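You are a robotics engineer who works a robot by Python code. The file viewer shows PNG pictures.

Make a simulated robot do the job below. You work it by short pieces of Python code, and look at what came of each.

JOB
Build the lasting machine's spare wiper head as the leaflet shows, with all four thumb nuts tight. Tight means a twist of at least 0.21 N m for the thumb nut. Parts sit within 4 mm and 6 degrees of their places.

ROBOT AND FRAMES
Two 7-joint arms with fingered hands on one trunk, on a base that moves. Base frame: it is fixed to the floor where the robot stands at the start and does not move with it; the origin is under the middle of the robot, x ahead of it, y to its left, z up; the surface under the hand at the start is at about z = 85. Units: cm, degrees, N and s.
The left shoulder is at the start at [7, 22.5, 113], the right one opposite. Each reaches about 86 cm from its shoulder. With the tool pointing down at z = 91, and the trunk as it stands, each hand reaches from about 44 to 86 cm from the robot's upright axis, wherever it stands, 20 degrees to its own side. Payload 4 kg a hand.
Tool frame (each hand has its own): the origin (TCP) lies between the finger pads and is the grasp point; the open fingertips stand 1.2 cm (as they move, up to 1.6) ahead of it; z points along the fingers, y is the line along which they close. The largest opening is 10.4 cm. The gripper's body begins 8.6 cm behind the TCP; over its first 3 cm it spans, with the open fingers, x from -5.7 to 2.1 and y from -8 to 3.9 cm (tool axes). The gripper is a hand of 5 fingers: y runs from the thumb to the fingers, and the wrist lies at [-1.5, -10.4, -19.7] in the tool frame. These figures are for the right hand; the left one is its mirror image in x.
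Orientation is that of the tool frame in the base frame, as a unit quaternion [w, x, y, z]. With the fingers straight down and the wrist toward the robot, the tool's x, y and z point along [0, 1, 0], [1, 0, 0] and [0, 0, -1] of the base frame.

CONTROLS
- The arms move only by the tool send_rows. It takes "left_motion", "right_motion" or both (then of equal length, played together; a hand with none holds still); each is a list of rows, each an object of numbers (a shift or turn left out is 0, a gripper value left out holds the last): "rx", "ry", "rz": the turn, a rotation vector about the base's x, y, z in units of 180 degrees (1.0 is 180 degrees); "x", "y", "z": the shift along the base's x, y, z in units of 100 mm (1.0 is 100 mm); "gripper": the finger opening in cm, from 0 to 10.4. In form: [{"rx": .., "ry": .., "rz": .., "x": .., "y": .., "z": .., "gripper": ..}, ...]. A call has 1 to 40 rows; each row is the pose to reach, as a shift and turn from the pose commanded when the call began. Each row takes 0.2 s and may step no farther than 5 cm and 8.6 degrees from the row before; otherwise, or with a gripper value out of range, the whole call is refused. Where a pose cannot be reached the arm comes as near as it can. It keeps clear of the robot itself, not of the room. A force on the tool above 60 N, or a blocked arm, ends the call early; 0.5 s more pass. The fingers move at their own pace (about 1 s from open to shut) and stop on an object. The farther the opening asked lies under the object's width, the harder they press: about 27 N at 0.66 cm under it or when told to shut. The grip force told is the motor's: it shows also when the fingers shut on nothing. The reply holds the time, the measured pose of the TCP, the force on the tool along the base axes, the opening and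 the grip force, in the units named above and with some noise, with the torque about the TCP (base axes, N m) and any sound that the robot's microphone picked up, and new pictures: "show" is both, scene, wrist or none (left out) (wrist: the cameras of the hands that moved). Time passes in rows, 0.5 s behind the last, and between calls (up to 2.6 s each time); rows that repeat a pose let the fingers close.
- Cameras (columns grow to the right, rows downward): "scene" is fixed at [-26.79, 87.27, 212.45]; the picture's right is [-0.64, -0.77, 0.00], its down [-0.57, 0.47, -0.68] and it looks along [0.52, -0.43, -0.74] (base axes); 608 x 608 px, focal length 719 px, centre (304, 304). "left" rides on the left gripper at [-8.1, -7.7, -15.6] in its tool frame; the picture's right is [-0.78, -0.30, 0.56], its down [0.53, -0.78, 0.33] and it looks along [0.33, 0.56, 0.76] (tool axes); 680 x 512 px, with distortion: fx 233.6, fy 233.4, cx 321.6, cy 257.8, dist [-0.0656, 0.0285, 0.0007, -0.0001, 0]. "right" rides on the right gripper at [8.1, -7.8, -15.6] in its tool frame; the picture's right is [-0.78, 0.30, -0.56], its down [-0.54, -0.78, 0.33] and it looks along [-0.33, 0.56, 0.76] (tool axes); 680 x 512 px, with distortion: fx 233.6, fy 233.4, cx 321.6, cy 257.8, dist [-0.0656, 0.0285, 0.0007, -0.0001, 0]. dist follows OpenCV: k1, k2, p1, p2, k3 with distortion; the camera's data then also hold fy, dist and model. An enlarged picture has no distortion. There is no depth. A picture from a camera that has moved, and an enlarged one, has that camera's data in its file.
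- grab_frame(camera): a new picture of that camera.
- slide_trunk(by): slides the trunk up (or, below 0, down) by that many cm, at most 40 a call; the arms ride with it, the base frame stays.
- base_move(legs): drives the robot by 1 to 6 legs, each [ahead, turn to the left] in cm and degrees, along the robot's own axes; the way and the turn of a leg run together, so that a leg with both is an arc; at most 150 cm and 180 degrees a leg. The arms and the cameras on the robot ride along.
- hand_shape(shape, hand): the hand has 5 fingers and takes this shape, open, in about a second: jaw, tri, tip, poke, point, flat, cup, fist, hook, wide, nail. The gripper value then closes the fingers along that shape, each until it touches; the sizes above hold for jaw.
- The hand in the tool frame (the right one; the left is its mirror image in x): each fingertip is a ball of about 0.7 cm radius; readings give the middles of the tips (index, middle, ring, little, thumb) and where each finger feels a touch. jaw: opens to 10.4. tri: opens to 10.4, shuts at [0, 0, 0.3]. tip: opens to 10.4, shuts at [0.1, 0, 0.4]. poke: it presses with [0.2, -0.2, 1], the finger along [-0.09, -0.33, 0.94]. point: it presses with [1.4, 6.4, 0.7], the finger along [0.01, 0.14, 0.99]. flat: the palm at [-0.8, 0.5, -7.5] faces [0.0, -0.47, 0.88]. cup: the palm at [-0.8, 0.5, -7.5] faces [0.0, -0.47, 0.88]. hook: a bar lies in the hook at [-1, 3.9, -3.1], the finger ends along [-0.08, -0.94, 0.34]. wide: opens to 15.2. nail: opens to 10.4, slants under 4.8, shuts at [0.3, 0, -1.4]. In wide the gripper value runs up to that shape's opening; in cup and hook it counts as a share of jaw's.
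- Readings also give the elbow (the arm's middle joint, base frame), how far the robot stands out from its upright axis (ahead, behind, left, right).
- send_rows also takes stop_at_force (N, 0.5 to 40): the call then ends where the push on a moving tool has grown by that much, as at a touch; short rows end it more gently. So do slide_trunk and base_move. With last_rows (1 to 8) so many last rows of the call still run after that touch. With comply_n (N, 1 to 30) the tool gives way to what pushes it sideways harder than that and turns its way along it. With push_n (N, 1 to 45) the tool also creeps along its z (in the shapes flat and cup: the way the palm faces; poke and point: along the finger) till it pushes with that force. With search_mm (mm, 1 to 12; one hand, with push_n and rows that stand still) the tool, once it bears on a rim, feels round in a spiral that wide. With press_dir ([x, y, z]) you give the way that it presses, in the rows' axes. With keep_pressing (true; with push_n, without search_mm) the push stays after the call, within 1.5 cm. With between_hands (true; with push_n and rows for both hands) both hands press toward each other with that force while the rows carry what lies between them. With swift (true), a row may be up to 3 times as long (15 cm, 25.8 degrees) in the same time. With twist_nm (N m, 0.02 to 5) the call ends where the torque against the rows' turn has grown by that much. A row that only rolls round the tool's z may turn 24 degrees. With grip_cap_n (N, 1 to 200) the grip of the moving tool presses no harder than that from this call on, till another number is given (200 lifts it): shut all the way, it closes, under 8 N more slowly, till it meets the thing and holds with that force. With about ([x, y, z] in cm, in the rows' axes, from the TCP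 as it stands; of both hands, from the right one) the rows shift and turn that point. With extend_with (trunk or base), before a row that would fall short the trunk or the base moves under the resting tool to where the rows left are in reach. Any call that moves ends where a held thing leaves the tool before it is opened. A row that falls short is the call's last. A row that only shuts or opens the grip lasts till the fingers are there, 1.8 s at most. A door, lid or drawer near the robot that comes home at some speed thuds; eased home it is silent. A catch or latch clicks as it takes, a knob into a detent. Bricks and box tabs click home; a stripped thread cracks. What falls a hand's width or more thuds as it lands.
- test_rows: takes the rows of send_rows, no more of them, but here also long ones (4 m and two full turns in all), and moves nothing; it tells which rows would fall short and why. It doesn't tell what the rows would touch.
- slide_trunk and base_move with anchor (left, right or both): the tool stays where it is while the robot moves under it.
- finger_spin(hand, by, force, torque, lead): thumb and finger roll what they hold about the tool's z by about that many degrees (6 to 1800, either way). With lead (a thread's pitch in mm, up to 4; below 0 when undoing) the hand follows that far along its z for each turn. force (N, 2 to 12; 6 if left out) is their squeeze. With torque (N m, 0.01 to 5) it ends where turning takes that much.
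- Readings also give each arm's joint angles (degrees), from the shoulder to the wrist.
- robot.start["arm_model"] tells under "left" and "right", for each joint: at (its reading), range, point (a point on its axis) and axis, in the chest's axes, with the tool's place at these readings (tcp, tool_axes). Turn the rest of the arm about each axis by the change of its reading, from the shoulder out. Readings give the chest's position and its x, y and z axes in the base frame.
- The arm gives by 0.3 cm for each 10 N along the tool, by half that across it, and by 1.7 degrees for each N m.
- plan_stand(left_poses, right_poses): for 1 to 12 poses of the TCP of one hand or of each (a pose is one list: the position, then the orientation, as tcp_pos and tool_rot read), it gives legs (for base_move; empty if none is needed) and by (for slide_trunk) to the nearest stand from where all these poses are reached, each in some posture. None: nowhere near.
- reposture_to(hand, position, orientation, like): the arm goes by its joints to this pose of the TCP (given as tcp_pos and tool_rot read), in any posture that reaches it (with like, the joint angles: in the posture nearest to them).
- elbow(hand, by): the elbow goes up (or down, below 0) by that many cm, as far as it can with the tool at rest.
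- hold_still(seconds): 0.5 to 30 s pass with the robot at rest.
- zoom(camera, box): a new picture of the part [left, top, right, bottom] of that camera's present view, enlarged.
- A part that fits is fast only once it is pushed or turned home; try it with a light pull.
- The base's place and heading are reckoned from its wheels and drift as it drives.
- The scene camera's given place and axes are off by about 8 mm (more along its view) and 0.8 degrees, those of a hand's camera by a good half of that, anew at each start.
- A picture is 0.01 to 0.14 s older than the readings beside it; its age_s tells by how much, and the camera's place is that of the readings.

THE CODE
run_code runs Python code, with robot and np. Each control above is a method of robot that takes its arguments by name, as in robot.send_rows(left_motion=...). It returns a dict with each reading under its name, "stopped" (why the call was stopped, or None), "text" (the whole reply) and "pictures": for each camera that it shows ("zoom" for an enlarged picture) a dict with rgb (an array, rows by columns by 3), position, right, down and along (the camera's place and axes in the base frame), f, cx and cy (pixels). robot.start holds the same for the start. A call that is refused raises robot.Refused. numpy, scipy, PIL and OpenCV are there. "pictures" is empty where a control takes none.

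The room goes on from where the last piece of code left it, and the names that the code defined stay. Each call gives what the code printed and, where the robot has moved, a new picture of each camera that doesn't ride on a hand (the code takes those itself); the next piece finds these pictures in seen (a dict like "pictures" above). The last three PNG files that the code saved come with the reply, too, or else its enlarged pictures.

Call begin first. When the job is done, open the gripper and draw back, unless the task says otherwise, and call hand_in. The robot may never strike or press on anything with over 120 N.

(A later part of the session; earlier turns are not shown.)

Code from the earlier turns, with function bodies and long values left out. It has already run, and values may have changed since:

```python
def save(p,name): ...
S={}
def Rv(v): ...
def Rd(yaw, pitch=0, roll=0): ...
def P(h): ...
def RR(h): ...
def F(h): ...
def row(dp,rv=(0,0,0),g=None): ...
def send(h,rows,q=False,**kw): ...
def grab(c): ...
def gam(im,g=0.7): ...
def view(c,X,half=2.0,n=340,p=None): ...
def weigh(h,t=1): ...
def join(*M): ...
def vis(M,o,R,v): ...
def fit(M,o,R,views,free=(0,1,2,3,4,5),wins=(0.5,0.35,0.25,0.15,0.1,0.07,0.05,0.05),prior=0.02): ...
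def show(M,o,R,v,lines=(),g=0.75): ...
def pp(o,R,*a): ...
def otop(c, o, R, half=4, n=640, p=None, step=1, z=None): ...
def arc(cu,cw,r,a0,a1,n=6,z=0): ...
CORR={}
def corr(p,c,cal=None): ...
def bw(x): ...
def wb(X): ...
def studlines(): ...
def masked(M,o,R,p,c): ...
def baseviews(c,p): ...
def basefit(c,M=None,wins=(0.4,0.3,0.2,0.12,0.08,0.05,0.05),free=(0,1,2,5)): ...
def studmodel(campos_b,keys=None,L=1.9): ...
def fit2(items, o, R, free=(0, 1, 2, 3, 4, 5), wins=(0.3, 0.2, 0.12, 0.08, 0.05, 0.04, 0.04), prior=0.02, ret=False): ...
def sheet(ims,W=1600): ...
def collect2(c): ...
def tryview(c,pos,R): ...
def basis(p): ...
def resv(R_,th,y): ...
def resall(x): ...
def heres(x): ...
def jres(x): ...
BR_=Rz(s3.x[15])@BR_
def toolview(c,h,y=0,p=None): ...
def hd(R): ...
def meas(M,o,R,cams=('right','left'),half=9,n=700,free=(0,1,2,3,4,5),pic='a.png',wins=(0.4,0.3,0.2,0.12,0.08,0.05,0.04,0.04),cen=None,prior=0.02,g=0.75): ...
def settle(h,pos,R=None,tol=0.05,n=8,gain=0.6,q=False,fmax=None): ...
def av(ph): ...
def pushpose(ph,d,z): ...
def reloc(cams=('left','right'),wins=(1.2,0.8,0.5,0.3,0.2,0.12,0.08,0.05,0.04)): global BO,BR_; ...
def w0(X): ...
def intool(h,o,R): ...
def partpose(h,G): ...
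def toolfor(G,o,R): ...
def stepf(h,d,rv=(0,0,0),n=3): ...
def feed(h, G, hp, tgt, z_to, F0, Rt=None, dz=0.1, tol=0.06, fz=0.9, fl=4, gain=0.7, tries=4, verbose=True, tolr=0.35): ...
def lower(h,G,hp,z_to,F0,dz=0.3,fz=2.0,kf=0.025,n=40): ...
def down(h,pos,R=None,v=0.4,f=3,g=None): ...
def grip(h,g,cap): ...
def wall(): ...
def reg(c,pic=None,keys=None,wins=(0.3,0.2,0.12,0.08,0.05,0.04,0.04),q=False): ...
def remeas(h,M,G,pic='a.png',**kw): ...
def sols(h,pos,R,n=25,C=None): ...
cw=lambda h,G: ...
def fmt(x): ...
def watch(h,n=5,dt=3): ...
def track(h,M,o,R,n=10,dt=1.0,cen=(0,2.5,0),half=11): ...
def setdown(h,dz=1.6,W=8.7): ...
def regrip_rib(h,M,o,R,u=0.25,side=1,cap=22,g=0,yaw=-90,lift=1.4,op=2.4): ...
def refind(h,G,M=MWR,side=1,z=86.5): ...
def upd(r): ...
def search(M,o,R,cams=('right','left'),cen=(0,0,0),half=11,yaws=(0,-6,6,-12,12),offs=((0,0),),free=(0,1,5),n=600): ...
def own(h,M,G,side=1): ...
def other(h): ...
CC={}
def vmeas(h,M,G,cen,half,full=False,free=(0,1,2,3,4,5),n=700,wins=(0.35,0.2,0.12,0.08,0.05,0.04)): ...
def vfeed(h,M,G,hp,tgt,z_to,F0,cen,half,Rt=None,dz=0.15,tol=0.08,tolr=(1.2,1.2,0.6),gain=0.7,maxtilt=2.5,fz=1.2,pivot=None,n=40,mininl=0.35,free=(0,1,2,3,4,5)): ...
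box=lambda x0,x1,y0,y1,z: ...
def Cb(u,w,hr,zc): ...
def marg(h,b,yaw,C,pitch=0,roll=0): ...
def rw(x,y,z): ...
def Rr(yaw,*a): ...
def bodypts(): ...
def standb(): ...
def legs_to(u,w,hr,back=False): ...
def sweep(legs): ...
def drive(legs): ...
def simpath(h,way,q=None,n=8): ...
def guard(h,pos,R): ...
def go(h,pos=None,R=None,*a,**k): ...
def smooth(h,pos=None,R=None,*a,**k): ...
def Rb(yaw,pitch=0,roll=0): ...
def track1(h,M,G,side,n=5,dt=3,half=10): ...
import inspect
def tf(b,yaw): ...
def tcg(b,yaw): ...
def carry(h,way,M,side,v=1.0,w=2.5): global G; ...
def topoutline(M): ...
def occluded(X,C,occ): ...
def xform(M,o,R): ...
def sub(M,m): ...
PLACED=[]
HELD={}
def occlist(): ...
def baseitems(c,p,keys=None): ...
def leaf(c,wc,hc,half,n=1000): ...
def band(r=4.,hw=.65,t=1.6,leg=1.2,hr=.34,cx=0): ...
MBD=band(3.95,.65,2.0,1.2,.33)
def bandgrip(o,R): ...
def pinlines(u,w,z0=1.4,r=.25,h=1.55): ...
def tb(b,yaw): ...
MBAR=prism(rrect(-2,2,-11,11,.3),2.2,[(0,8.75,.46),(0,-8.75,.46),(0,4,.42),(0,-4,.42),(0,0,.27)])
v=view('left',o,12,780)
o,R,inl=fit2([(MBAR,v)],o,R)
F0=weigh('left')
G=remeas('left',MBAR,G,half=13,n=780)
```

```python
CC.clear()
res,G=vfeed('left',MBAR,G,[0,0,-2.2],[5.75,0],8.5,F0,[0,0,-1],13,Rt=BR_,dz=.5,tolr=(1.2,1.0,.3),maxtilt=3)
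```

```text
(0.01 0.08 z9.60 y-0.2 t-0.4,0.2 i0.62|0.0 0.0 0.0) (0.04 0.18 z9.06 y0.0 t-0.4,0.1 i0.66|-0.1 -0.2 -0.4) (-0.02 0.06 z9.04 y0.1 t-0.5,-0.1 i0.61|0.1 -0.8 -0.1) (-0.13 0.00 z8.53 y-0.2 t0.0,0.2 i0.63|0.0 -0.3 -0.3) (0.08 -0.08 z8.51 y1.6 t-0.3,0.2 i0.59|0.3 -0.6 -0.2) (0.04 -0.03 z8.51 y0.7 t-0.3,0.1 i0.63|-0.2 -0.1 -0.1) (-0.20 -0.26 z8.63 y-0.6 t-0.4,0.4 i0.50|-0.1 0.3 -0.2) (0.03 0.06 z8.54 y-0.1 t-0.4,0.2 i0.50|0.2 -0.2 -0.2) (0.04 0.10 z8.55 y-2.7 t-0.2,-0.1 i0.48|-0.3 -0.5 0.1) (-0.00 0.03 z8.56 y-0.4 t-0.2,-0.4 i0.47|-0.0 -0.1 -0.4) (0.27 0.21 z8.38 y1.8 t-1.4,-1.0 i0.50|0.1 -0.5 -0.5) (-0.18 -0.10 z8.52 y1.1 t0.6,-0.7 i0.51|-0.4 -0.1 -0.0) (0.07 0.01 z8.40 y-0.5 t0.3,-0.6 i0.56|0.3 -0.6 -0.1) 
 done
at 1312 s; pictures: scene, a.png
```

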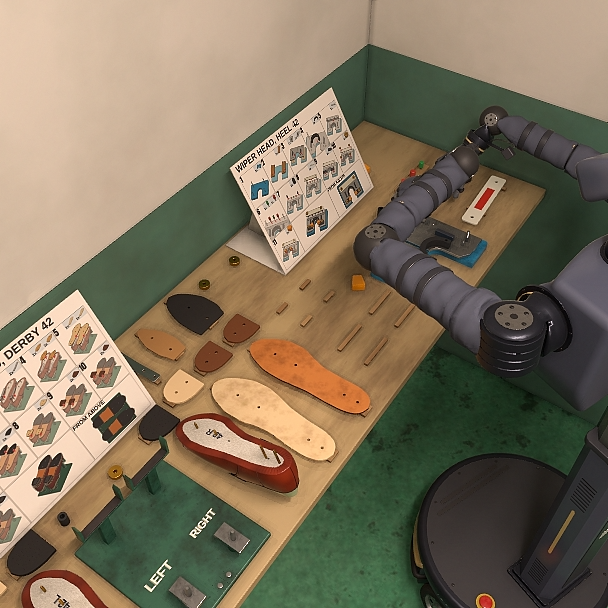

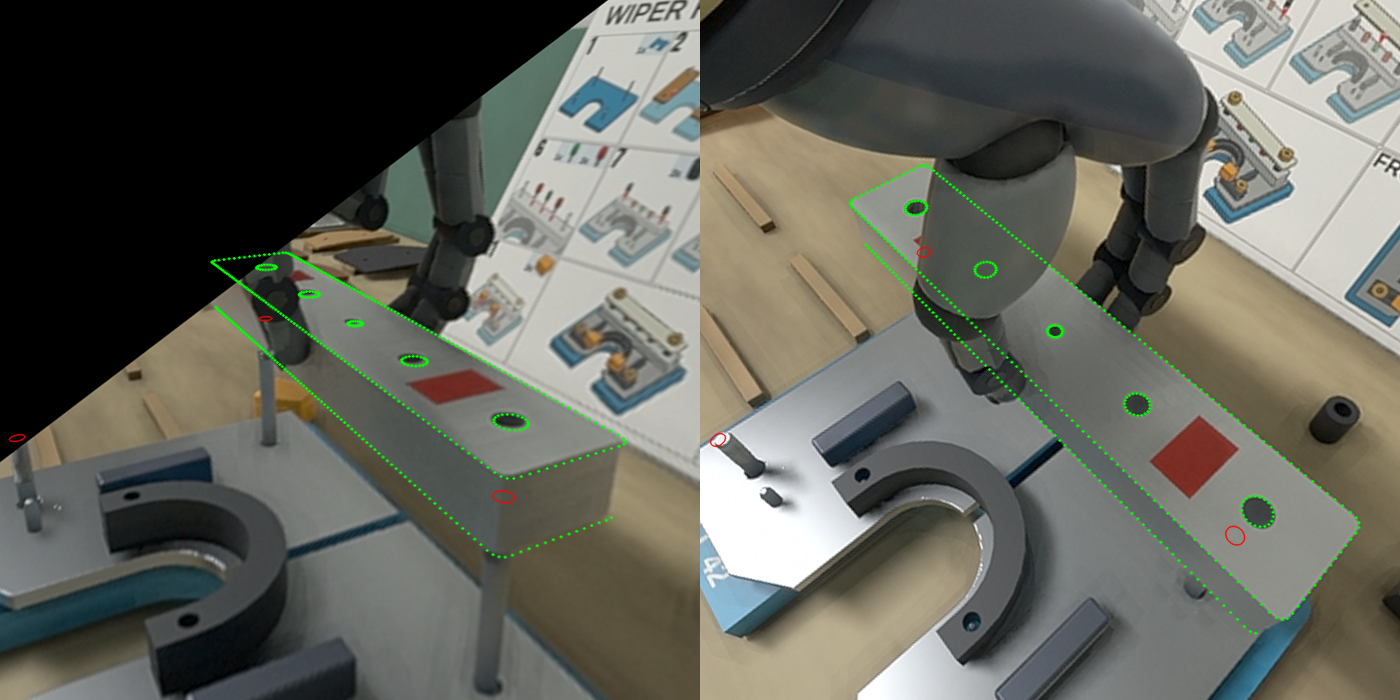

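```python
for i in range(4):
    r=upd(robot.hold_still(seconds=1))
    reg('right',q=True);reg('left')
    o,R=partpose('left',G);vs=[view(c,o-[0,0,1],13,780) for c in('right','left')]
    for it in([0],[1],[0,1]):
        o_,R_,inl=fit2([(MBAR,vs[k]) for k in it],o,R);print(it,end=' ');pp(wb(o_),BR_.T@R_,round(inl,2))
    G=intool('left',o_,R_);print(G[0].round(2),r['left_finger_gap'],fmt(r['left_touch']),round(hd(RR('left')),2))
```

```text
reg left o [ 0.06 -0.19  0.06] yaw 0.15 tilt [0. 0.] 0.63
[0] o [ 5.72  0.09 10.69] yaw -0.09 tilt [ 0.52 -0.84] 0.64
[1] o [ 5.74  0.07 10.67] yaw -0.31 tilt [ 0.24 -0.73] 0.72
[0, 1] o [ 5.74  0.07 10.68] yaw -0.30 tilt [ 0.41 -0.7 ] 0.68
[ 0.12 -0.26 -0.34] 3.08 (-0.94 1.80 0.39) (0.80 1.91 0.26) - - (-0.07 -2.09 0.28) 105.34
reg left o [ 0.06 -0.19  0.07] yaw 0.15 tilt [0. 0.] 0.65
[0] o [ 5.72  0.08 10.69] yaw -0.11 tilt [ 0.53 -0.84] 0.64
[1] o [ 5.74  0.06 10.66] yaw -0.32 tilt [ 0.2  -0.74] 0.72
[0, 1] o [ 5.74  0.06 10.67] yaw -0.33 tilt [ 0.39 -0.68] 0.67
[ 0.12 -0.26 -0.34] 3.08 (-0.87 1.89 0.44) (0.83 1.94 0.44) - - (-0.14 -2.10 0.31) 105.34
reg left o [ 0.06 -0.19  0.06] yaw 0.14 tilt [0. 0.] 0.64
[0] o [ 5.75  0.14 10.71] yaw -0.16 tilt [ 1.32 -0.86] 0.62
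[1] o [ 5.76  0.12 10.7 ] yaw -0.36 tilt [ 1.02 -0.76] 0.71
[0, 1] o [ 5.76  0.12 10.71] yaw -0.35 tilt [ 1.2  -0.73] 0.66
[ 0.18 -0.23 -0.37] 3.16 (-0.88 1.84 0.40) (0.92 1.87 0.34) - - (0.00 -2.06 0.25) 105.34
reg left o [ 0.06 -0.19  0.06] yaw 0.15 tilt [0. 0.] 0.63
[0] o [ 5.74  0.14 10.72] yaw -0.15 tilt [ 1.34 -0.83] 0.61
[1] o [ 5.76  0.12 10.7 ] yaw -0.36 tilt [ 1.02 -0.74] 0.7
[0, 1] o [ 5.76  0.12 10.71] yaw -0.36 tilt [ 1.22 -0.69] 0.65
[ 0.17 -0.23 -0.37] 3.16 (-0.88 1.88 0.43) (0.90 1.98 0.47) - - (0.01 -1.99 0.32) 105.34
at 1316 s; pictures: scene, 3814_zoom.png, 3817_zoom.png, 3819_zoom.png
```

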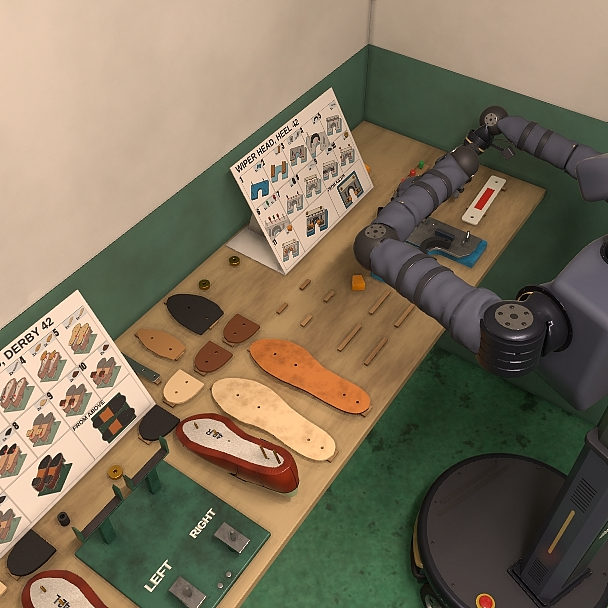

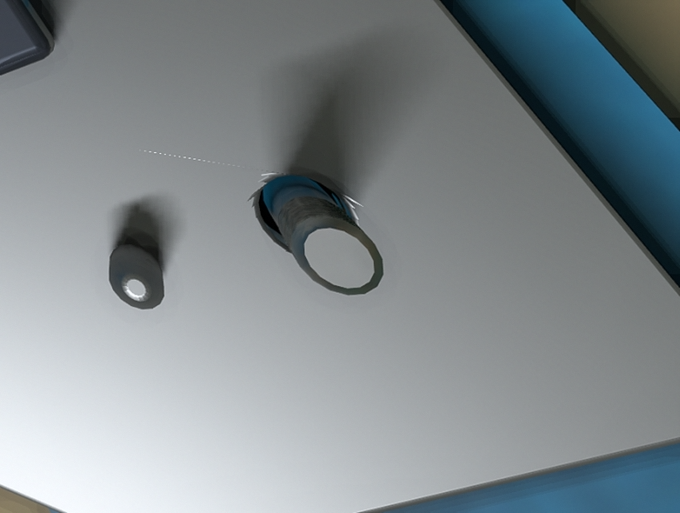

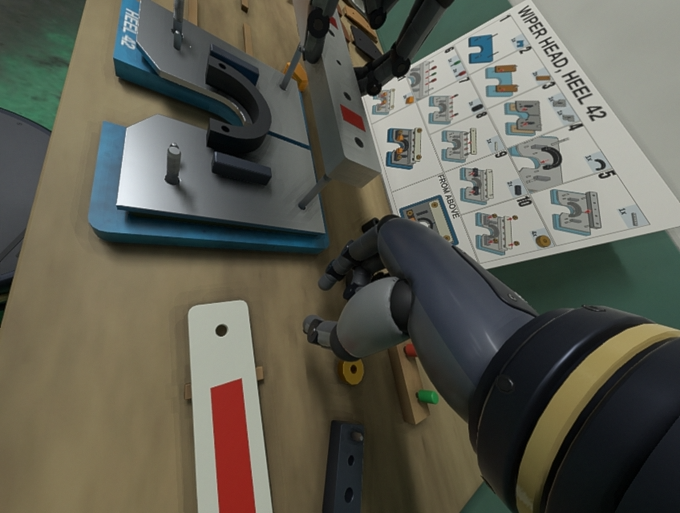

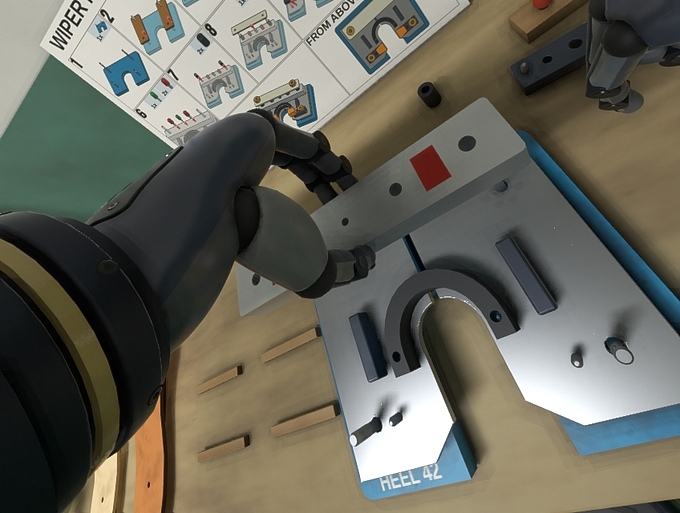

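```python
src=inspect.getsource(vfeed).replace("free=(0,1,2,3,4,5)):","free=(0,1,2,3,4,5),nw=3,full=False):").replace("stepf(h,d,rv,n=3)","stepf(h,d,rv,n=nw)").replace("vmeas(h,M,G,cen,half,free=free)","vmeas(h,M,G,cen,half,free=free,full=full)")
VFEED_SRC=src;exec(src)
CC.clear()
res,G=vfeed('left',MBAR,G,[0,0,-2.2],[5.75,0],7.3,F0,[0,0,-1],13,Rt=BR_,dz=.2,tol=.08,tolr=(2.5,2.0,.55),gain=.6,maxtilt=2.5,nw=6,full=True,n=16)
```

```text
(-0.03 0.15 z8.50 y-0.4 t1.2,-0.7 i0.65|0.0 0.0 0.0) (-0.03 0.04 z8.49 y-0.4 t1.3,-0.7 i0.66|-0.2 -0.2 -0.4) (0.04 0.04 z8.38 y-1.3 t1.3,-0.8 i0.64|0.0 -0.3 -0.1) (-0.03 0.05 z8.36 y-0.8 t1.3,-0.8 i0.65|-0.0 -0.2 0.0) (-0.02 -0.08 z8.37 y0.1 t1.4,-0.7 i0.67|-0.6 0.1 0.0) (-0.03 -0.03 z8.17 y0.1 t1.6,-0.7 i0.64|0.0 -0.4 0.0) (0.03 -0.06 z7.95 y-0.2 t1.5,-0.4 i0.65|-0.1 -0.1 -0.1) (0.01 0.02 z7.78 y0.0 t1.5,-0.6 i0.63|-0.3 -0.5 -0.2) (0.04 -0.03 z7.58 y-0.2 t1.6,-0.1 i0.65|-0.9 -0.6 0.3) (0.01 0.00 z7.39 y-0.3 t1.7,-0.4 i0.65|-0.5 -0.2 -0.1) (-0.09 -0.13 z7.32 y0.2 t1.5,-0.0 i0.62|-0.7 -0.4 0.1) (0.04 0.00 z7.21 y-0.3 t0.9,0.8 i0.64|-0.2 -0.2 -0.2) 
 done
at 1331 s; pictures: scene, a.png
```

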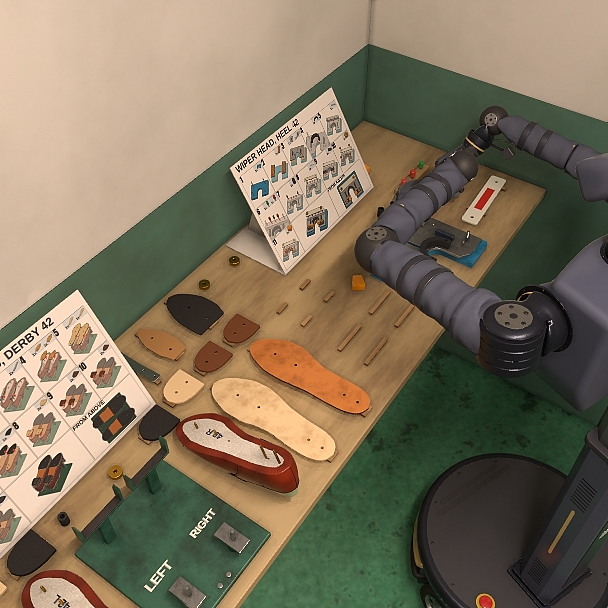

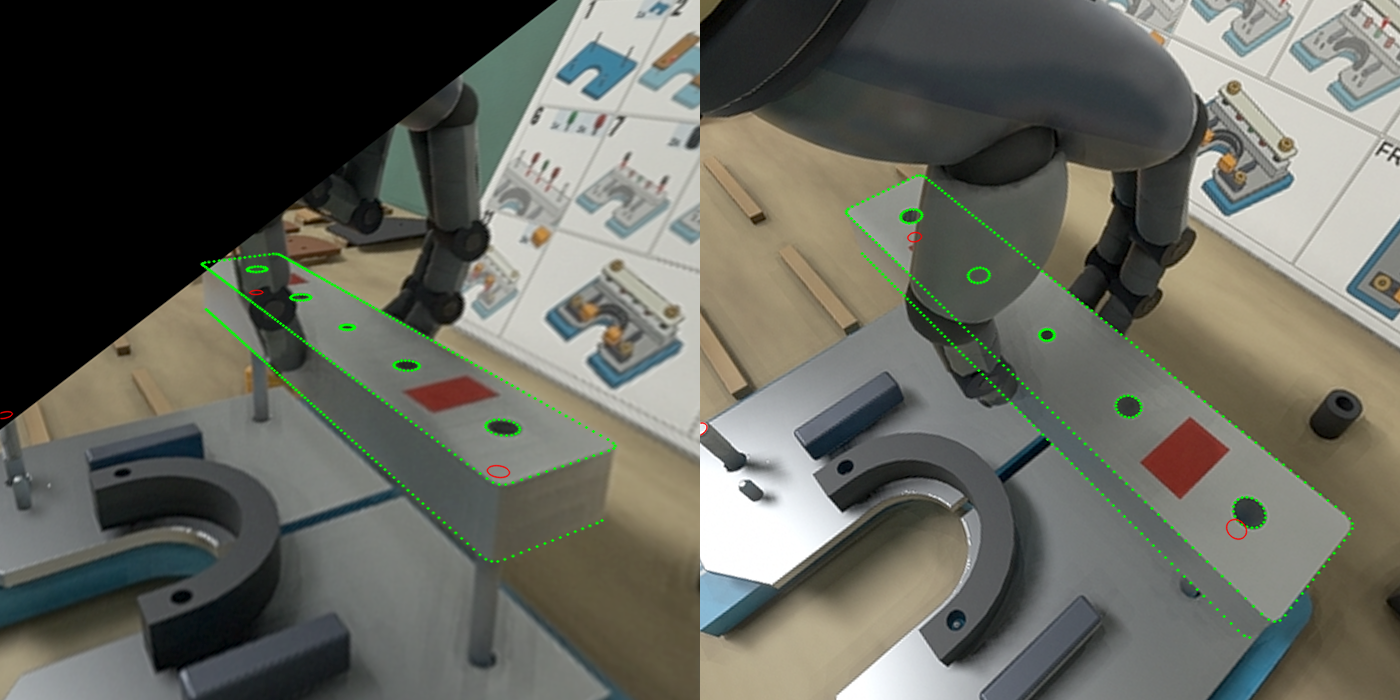

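```python
res,G=vfeed('left',MBAR,G,[0,0,-2.2],[5.75,0],2.2,F0,[0,0,-1],13,dz=.45,tol=.16,gain=.6,maxtilt=2.5,nw=4,n=22,fz=1.5)
```

```text
(0.04 -0.00 z7.21 y-0.3 t0.9,0.9 i0.64|0.0 0.0 0.0) (-0.01 -0.07 z6.83 y-0.2 t1.2,0.6 i0.62|-0.4 -0.7 -0.2) (0.11 -0.16 z6.29 y-0.4 t0.9,0.9 i0.57|-0.5 -0.3 -0.1) (-0.11 -0.07 z6.44 y-0.4 t1.5,0.8 i0.61|-0.6 -0.0 -0.1) (-0.04 0.12 z5.81 y0.3 t0.9,0.4 i0.66|-0.2 -0.5 -0.3) (-0.23 -0.25 z5.58 y-0.0 t0.9,1.0 i0.40|-0.6 -0.2 -0.2) (0.02 0.10 z5.43 y-0.2 t0.9,0.5 i0.63|-0.9 -2.1 0.1) (-0.11 -0.11 z5.13 y-0.5 t1.1,2.7 i0.49|-1.6 -3.0 0.5) (0.02 -0.08 z4.60 y-0.3 t0.9,4.2 i0.64|-2.0 -3.1 1.2) 
 tilted
at 1338 s; pictures: scene, a.png
```

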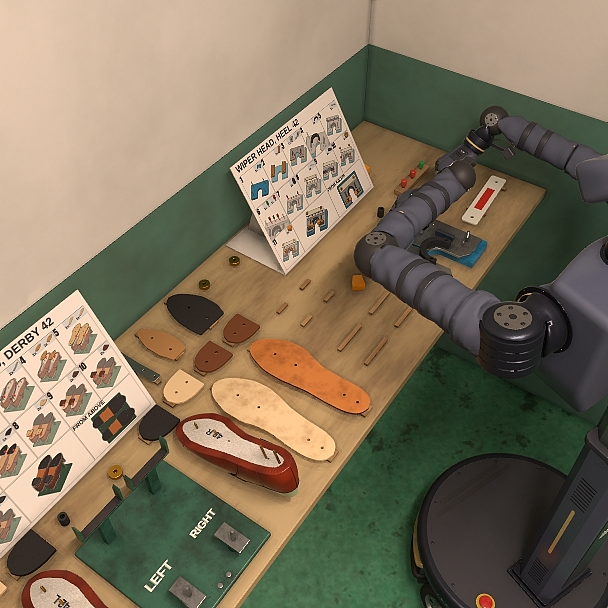

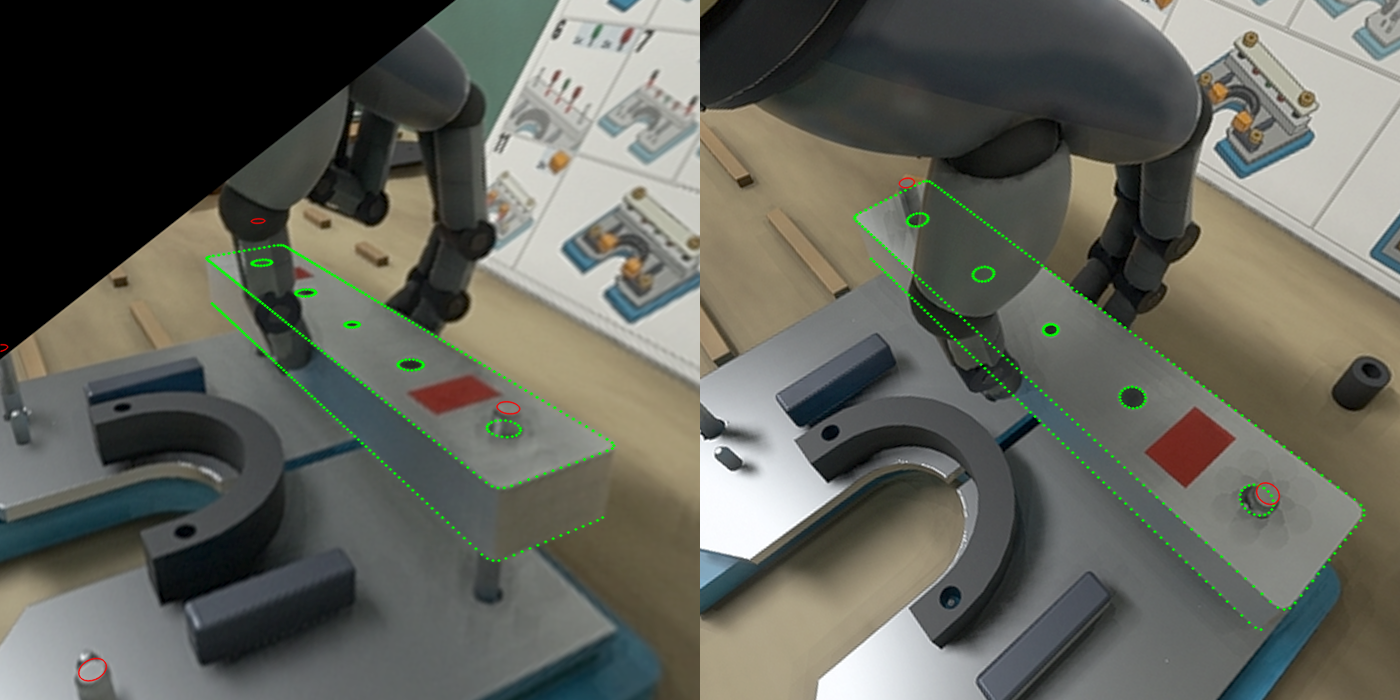

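```python
def slide(h,M,G,F0,z_to,hp,cen,half,dz=.35,n=20,nw=4,fz=1.5,kf=.045,ttol=1.3,tg=.6):
    f=np.array(upd(robot.hold_still(seconds=.5))[h+'_mean force'])-F0;res='timeout'
    for it in range(n):
        G,inl,vs=vmeas(h,M,G,cen,half,full=True)
        o,R=partpose(h,G);X=o+R@np.array(hp,float);x=wb(X);t=np.degrees((BR_.T@R)[:2,2])
        print('(%.2f %.2f z%.2f y%.1f t%.1f,%.1f i%.2f|%.1f %.1f %.1f)'%(*x,hd(BR_.T@R),*t,inl,*(BR_.T@f)),end=' ')
        if x[2]<=z_to+.05: res='done';break
        lat=np.linalg.norm(f[:2]);tilt=np.abs(t)>ttol
        if f[2]>fz and lat<1.5 and not tilt.any(): res='touch';break
        if f[2]>fz+4: res='hard';break
        rv=BR_@(np.array([t[1]*tilt[1],-t[0]*tilt[0],0])*tg)
        d=np.clip(np.r_[f[:2]*(np.abs(f[:2])>.6),0]*kf,-.14,.14)+(Rv(rv)-np.eye(3))@(P(h)-(o+R@np.array(cen,float)))
        if lat<1.5 and np.abs(t).max()<2*ttol: d=d-[0,0,min(dz,x[2]-z_to+.03)]
        f=stepf(h,d,rv,n=nw)-F0
    print('\n',res);save(np.hstack([show(M,o,R,v,studlines()) for v in vs]),'a.png');return res,G
res,G=slide('left',MBAR,G,F0,3.0,[0,0,-2.2],[0,0,-1.1],13,n=10)
```

```text
(5.76 -0.10 z4.61 y-0.3 t0.9,4.3 i0.64|-1.5 -2.7 0.9) (5.76 0.12 z4.45 y-0.1 t0.8,-0.5 i0.61|-0.5 -0.5 -0.1) (5.76 -0.02 z4.19 y-0.3 t0.7,1.1 i0.62|-0.6 -0.3 0.1) (5.77 0.10 z3.74 y-0.2 t0.7,0.5 i0.61|-0.4 -1.1 0.1) (5.72 -0.02 z3.49 y-0.3 t1.3,1.1 i0.59|-1.7 0.4 -0.3) (5.71 -0.01 z3.47 y-0.6 t0.9,0.8 i0.60|-0.1 -0.3 -0.2) (5.69 -0.01 z3.10 y0.2 t0.8,0.8 i0.60|0.0 0.3 -0.3) (5.64 -0.09 z3.01 y0.1 t0.8,0.8 i0.56|0.2 -0.2 0.2) 
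 done
at 1345 s; pictures: scene, a.png
```

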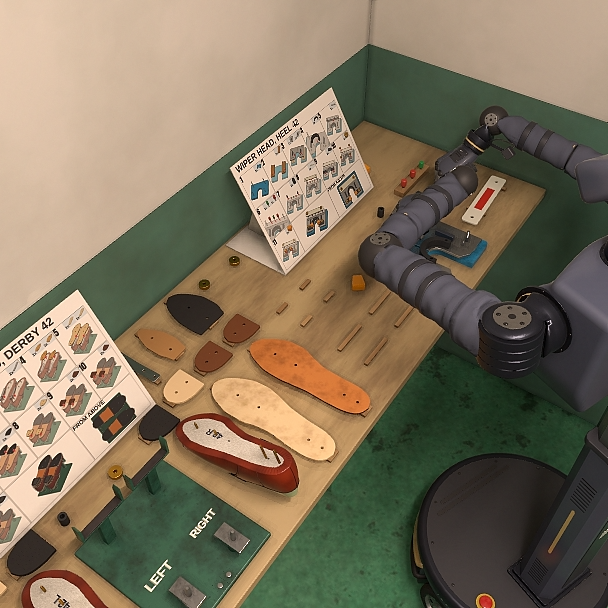

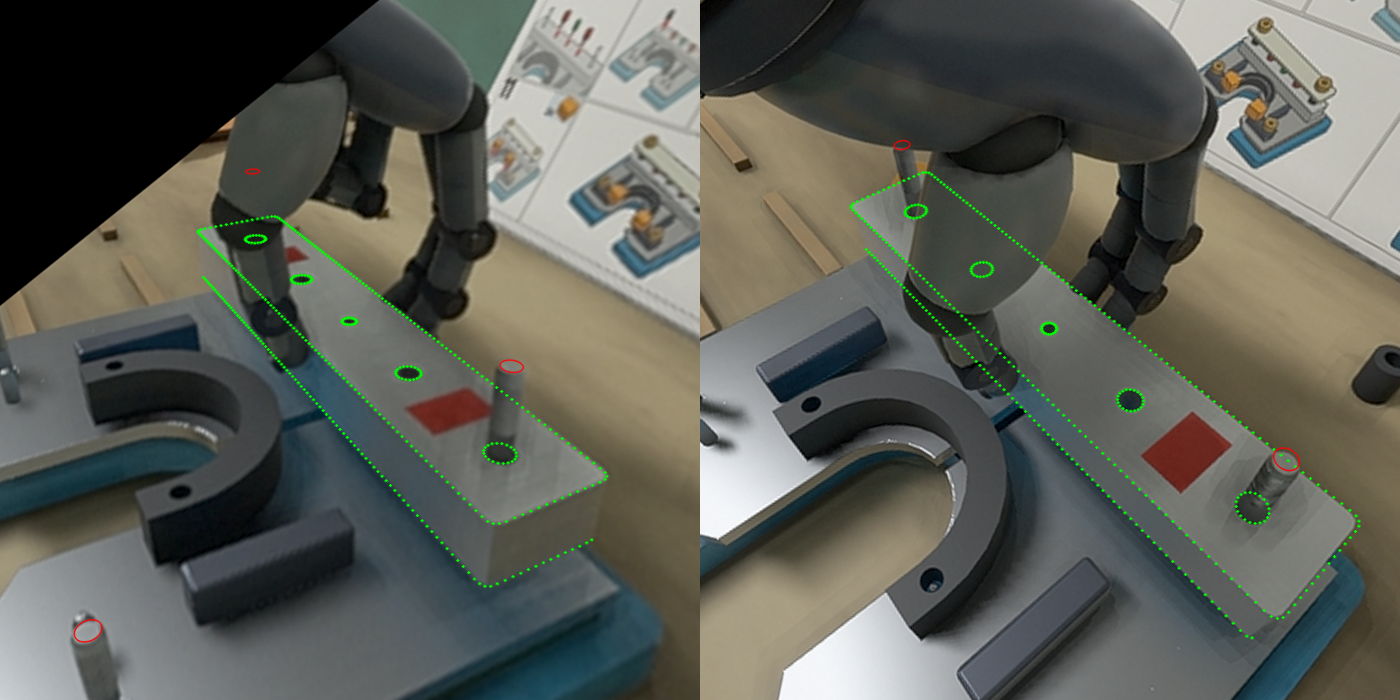

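```python
res,G=slide('left',MBAR,G,F0,1.42,[0,0,-2.2],[0,0,-1.1],13,dz=.25,n=12,fz=1.2);print(fmt(S['left_touch']))
```

```text
(5.63 -0.09 z3.01 y0.1 t0.8,0.8 i0.57|0.0 -0.2 -0.3) (5.70 -0.05 z2.70 y0.2 t0.8,0.9 i0.61|0.1 -0.5 -0.4) (5.71 0.05 z2.46 y0.3 t0.8,0.7 i0.61|-0.1 -0.1 -0.1) (5.67 -0.04 z2.23 y0.2 t0.8,0.8 i0.63|0.2 -0.4 -0.0) (5.69 -0.08 z2.03 y0.0 t0.8,0.9 i0.56|-0.3 -0.3 -0.6) (5.67 0.01 z1.65 y0.1 t0.7,0.6 i0.57|0.1 -0.2 0.2) (5.68 0.09 z1.44 y0.1 t0.5,0.1 i0.56|0.3 -0.5 -0.2) 
 done
(-0.87 1.93 0.37) (0.90 1.90 0.33) - - (0.09 -2.07 0.32)
at 1351 s; pictures: scene, a.png
```

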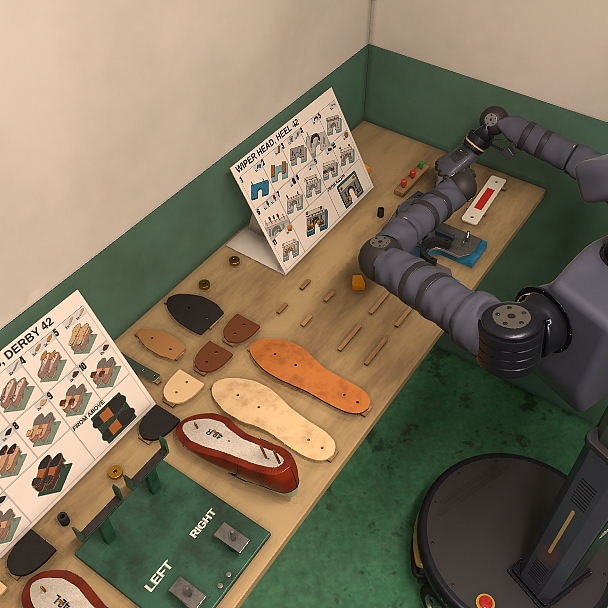

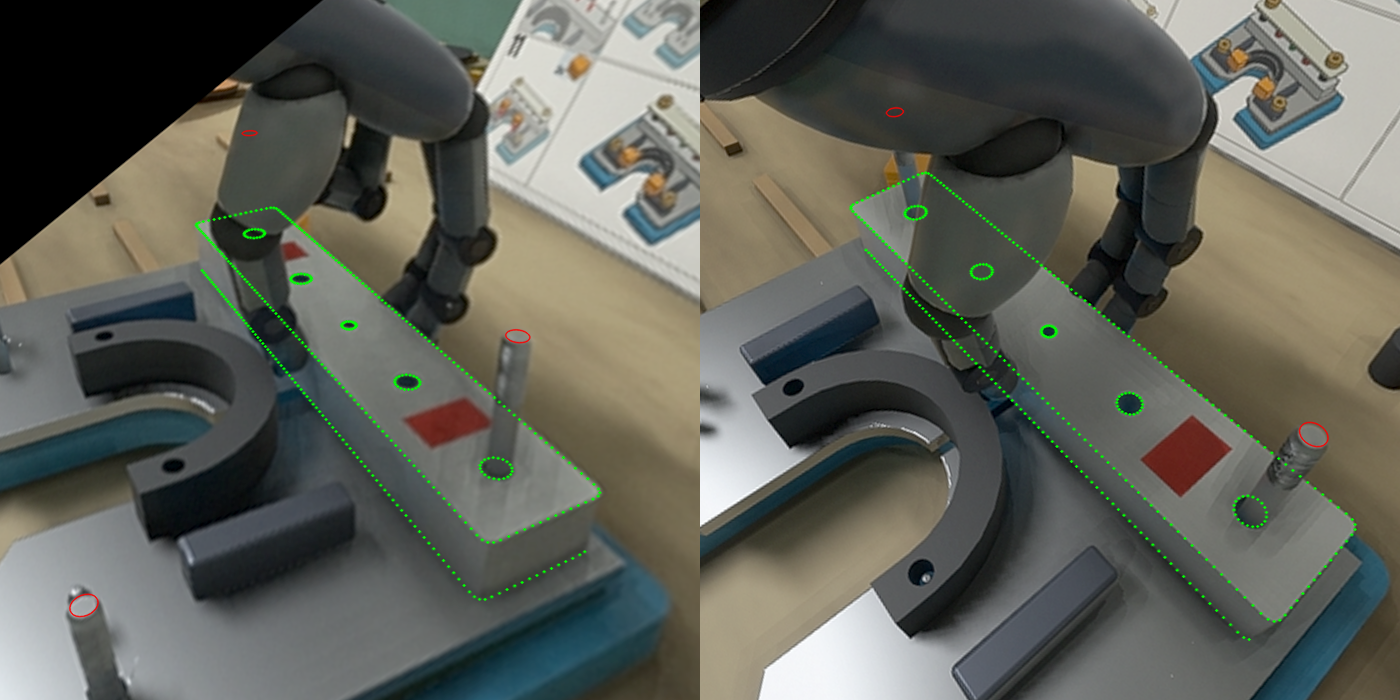

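```python
print(stepf('left',[0,0,-.12])-F0)
send('left',[row([0,0,0],g=3.6)]*3,q=True);print(S['left_finger_gap'],S['left_gripper_force'],F('left'),fmt(S['left_touch']),S['left_fingertips'])
d=BR_@[.12,0,0]
send('left',[row(d*.5,g=4.3),row(d,g=4.3),row(d,g=4.3)],q=True);print(S['left_finger_gap'],S['left_gripper_force'],BR_.T@F('left'),fmt(S['left_touch']),S['left_fingertips'])
```

```text
[-0.33 -0.19  1.53]
3.82 2.3 [2.4 1.1 0.8] (-0.88 1.88 0.38) (0.91 1.90 0.39) - - (-0.01 -2.97 0.21) [[-0.92, 2.66, 0.38], [0.95, 2.63, 0.41], [2.48, -0.37, -6.56], [3.67, -0.52, -7.09], [-0.02, -2.77, 0.23]]
4.2 0.1 [2.01863013 0.88041603 0.5       ] - - - - (0.00 -3.20 0.10) [[-0.85, 2.82, 0.4], [0.87, 2.86, 0.48], [2.51, -0.4, -6.45], [3.68, -0.62, -6.92], [0.0, -2.84, 0.1]]
at 1355 s; pictures: scene
```

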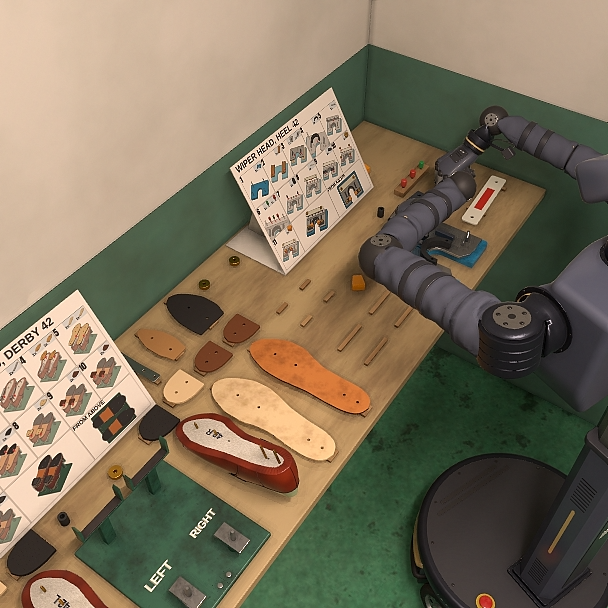

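```python
print(BR_.T@(stepf('left',BR_@[.12,0,0.05])),fmt(S['left_touch']))
for i in range(5): print(BR_.T@(stepf('left',[0,0,0.3])),fmt(S['left_touch']))
HELD.clear()
go('left',P('left')+[0,0,9],g=5,fine=False)
go('left',bw([6,17,15]),Rb(-65),fine=False)
go('right',bw([4,-17,12]),Rb(50),fine=False)
PLACED.append(['BAR',MBAR,np.array([5.7,0,3.6]),np.eye(3),(0,-2.2),False])
reg('left');reg('right')
o,R,vs=meas(MBD,bw([-2.2,0,3.4]),BR_,cen=bw([0,0,2.4]),half=9,n=760,pic=None);PLACED[2][2:4]=[wb(o),BR_.T@R]
o,R,vs=meas(MBAR,bw([5.7,0,3.6]),BR_,cen=bw([3,0,3]),half=13,n=780);PLACED[3][2:4]=[wb(o),BR_.T@R]
```

```text
[2.30732939 0.50698232 0.17      ] - - - - (-0.08 -3.43 0.09)
[ 1.07840572 -0.19297954 -0.27      ] - - - - (-0.29 -3.46 0.39)
[-0.23484913 -0.05784365  0.11      ] - - - - (-0.03 -2.36 0.65)
Traceback (most recent call last):
  File "code157", line 2, in <module>
    for i in range(5): print(BR_.T@(stepf('left',[0,0,0.3])),fmt(S['left_touch']))
                                                                 ~^^^^^^^^^^^^^^
KeyError: 'left_touch'
at 1359 s; pictures: scene
```

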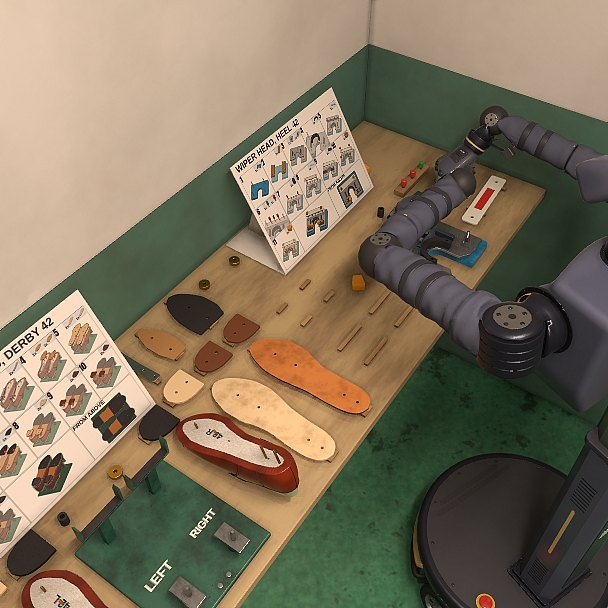

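```python
for i in range(2): print(BR_.T@(stepf('left',[0,0,0.4])),fmt(S.get('left_touch')))
HELD.clear()
go('left',P('left')+[0,0,9],g=5,fine=False)
go('left',bw([6,17,15]),Rb(-65),fine=False)
go('right',bw([4,-17,12]),Rb(50),fine=False)
PLACED.append(['BAR',MBAR,np.array([5.7,0,3.6]),np.eye(3),(0,-2.2),False])
reg('left');reg('right')
o,R,vs=meas(MBD,bw([-2.2,0,3.4]),BR_,cen=bw([0,0,2.4]),half=9,n=760,pic=None);PLACED[2][2:4]=[wb(o),BR_.T@R]
o,R,vs=meas(MBAR,bw([5.7,0,3.6]),BR_,cen=bw([3,0,3]),half=13,n=780);PLACED[3][2:4]=[wb(o),BR_.T@R]
```

```text
[ 0.1170342 -0.4284892  0.18     ] 
[ 0.03433301  0.0110111  -0.03      ] 
L t1361 p [ 59.92 -18.42 101.2 ] yaw 16.5 z [-0.031  0.068 -0.997] F [0.3, -0.1, 0.2] T [0.01, 0.01, 0.03] gap 4.79 gf 0.0 stop: None
L t1364 p [ 54.81  -1.89 102.12] yaw -48.9 z [ 0.005 -0.007 -1.   ] F [-0.2, 0.2, 0.8] T [-0.02, -0.01, 0.0] gap 4.79 gf 0.1 stop: None
R t1365 p [ 62.31 -35.14  99.32] yaw 66.1 z [-0.002  0.002 -1.   ] F [-0.3, -0.3, 0.7] T [0.01, 0.0, 0.0] gap 2.43 gf 0.2 stop: None
reg left o [-0.07 -0.04 -0.03] yaw 0.13 tilt [0. 0.] 0.65
reg right o [-0.06 -0.13 -0.08] yaw 0.07 tilt [0. 0.] 0.7
o [-2.33  0.02  3.42] yaw 0.18 tilt [-0.09  0.07] 0.84
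o [5.81 0.07 3.65] yaw 0.30 tilt [-0.12  0.02] 0.59
at 1365 s; pictures: scene, a.png
```

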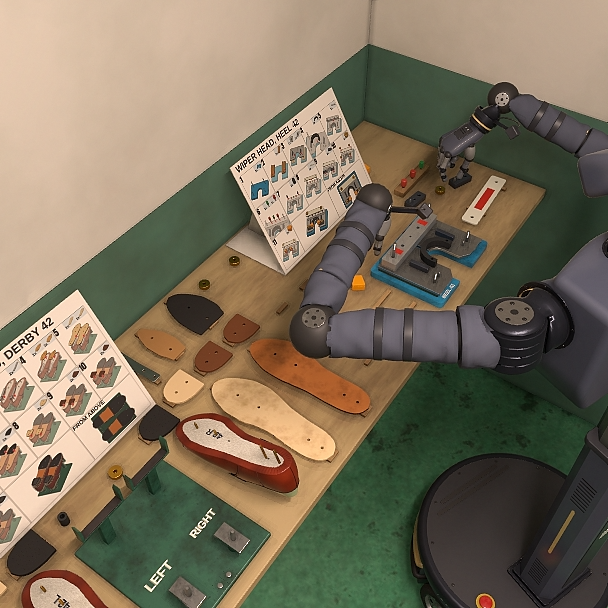

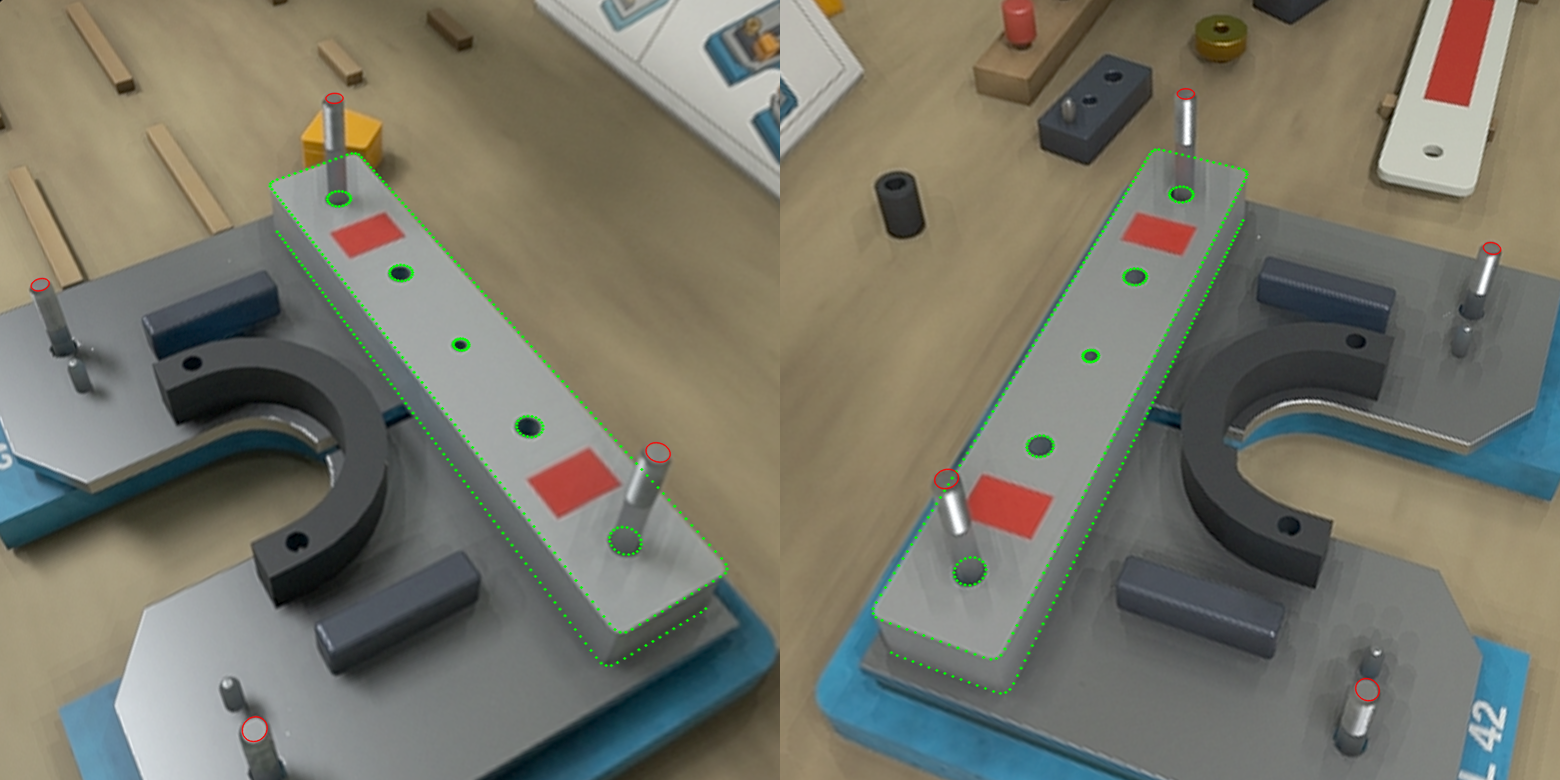

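```python
PLACED[3][5]=True
print(wb(w0([50,84,86])),wb(w0([53,71,86])))
ps=grab('scene');print(ps['position'])
reg('scene')
im=otop('scene',bw([15,80,-1.5]),BR_,half=45,n=1100,step=5,z=[15,80,0]);save(im,'a.png')
print(S['stands out'],S['robot x, y, heading'],standb())
```

```text
[ 24.96627091 100.48116858  -1.16144682] [24.2223649  87.16026005 -1.16144682]
[-26.79  87.27 212.45]
reg scene o [ 0.68 -1.91 -1.88] yaw 0.31 tilt [0. 0.] 0.37
[69.3, 27.0, 55.1, 48.9] [2.12, -10.25, -5.7] [-47.03540308  23.41769076 -21.60826353]
at 1365 s; pictures: a.png
```

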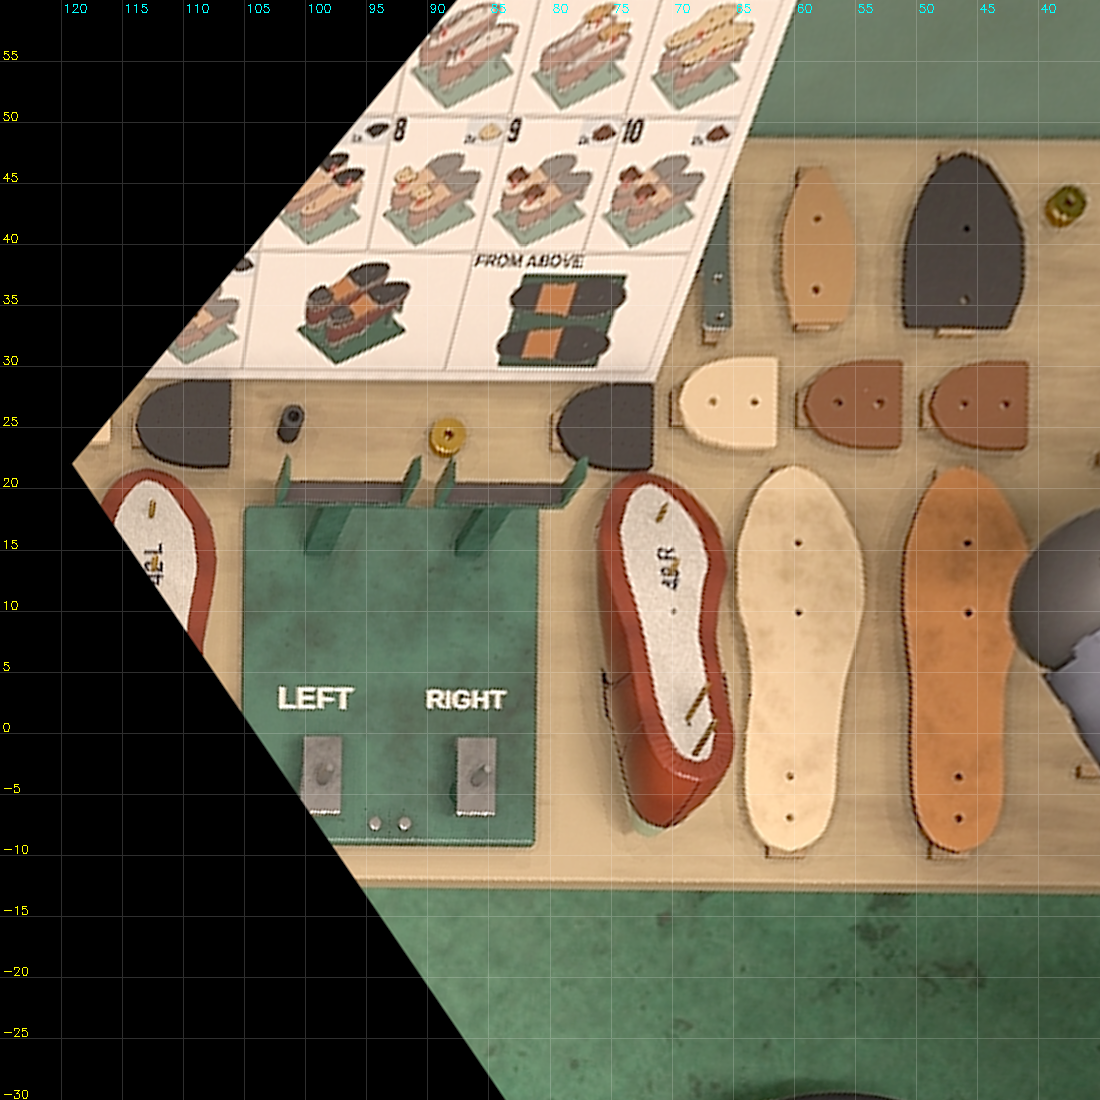

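```python
CORR.pop('scene',None)
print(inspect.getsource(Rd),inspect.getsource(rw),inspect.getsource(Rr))
go('right',bw([4,-12,23]),Rb(20),fine=False)
go('left',bw([4,28,24]),Rb(-25),fine=False)
for y,p in((30,-30),(45,-40),(45,40),(30,30)):
    R=Rb(y,p);print(y,p,(BR_.T@R)[:,2].round(2),simpath('left',[(bw([0,55,30]),R)]))
```

```text
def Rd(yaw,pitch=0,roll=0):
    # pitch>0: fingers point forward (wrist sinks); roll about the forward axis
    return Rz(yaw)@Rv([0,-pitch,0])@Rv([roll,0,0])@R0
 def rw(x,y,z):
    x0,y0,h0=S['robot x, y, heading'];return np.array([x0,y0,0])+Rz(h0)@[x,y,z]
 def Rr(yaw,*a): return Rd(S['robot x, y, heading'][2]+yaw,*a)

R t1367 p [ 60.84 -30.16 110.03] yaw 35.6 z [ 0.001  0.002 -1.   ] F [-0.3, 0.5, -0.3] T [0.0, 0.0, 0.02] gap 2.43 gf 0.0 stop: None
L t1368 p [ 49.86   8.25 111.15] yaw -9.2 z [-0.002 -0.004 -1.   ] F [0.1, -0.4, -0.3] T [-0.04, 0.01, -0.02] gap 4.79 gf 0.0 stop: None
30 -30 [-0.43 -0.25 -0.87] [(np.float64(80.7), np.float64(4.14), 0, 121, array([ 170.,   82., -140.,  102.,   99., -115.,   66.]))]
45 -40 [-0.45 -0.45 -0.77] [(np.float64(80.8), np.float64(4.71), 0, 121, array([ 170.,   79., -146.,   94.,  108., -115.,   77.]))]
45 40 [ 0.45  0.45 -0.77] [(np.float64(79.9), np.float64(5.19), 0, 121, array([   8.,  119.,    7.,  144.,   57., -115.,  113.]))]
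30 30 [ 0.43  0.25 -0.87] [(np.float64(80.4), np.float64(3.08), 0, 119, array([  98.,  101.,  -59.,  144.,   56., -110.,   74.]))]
at 1368 s; pictures: scene
```

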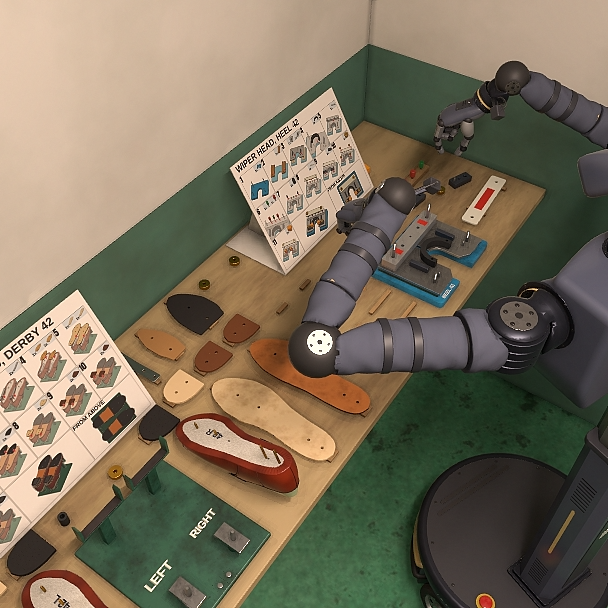

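```python
sweep([[0,45]]);drive([[0,45]])
print(S['stands out'])
save(np.hstack([gam(grab('left')['rgb']),gam(grab('right')['rgb'])]),'a.png')
```

```text
end [-47.   23.4  23.4] wall 17 leaflet 25 (to joint middles) lowest 114.0
[-47.5  23.3  24.9] None
[66.7, 27.0, 59.0, 49.5]
at 1371 s; pictures: scene, a.png
```

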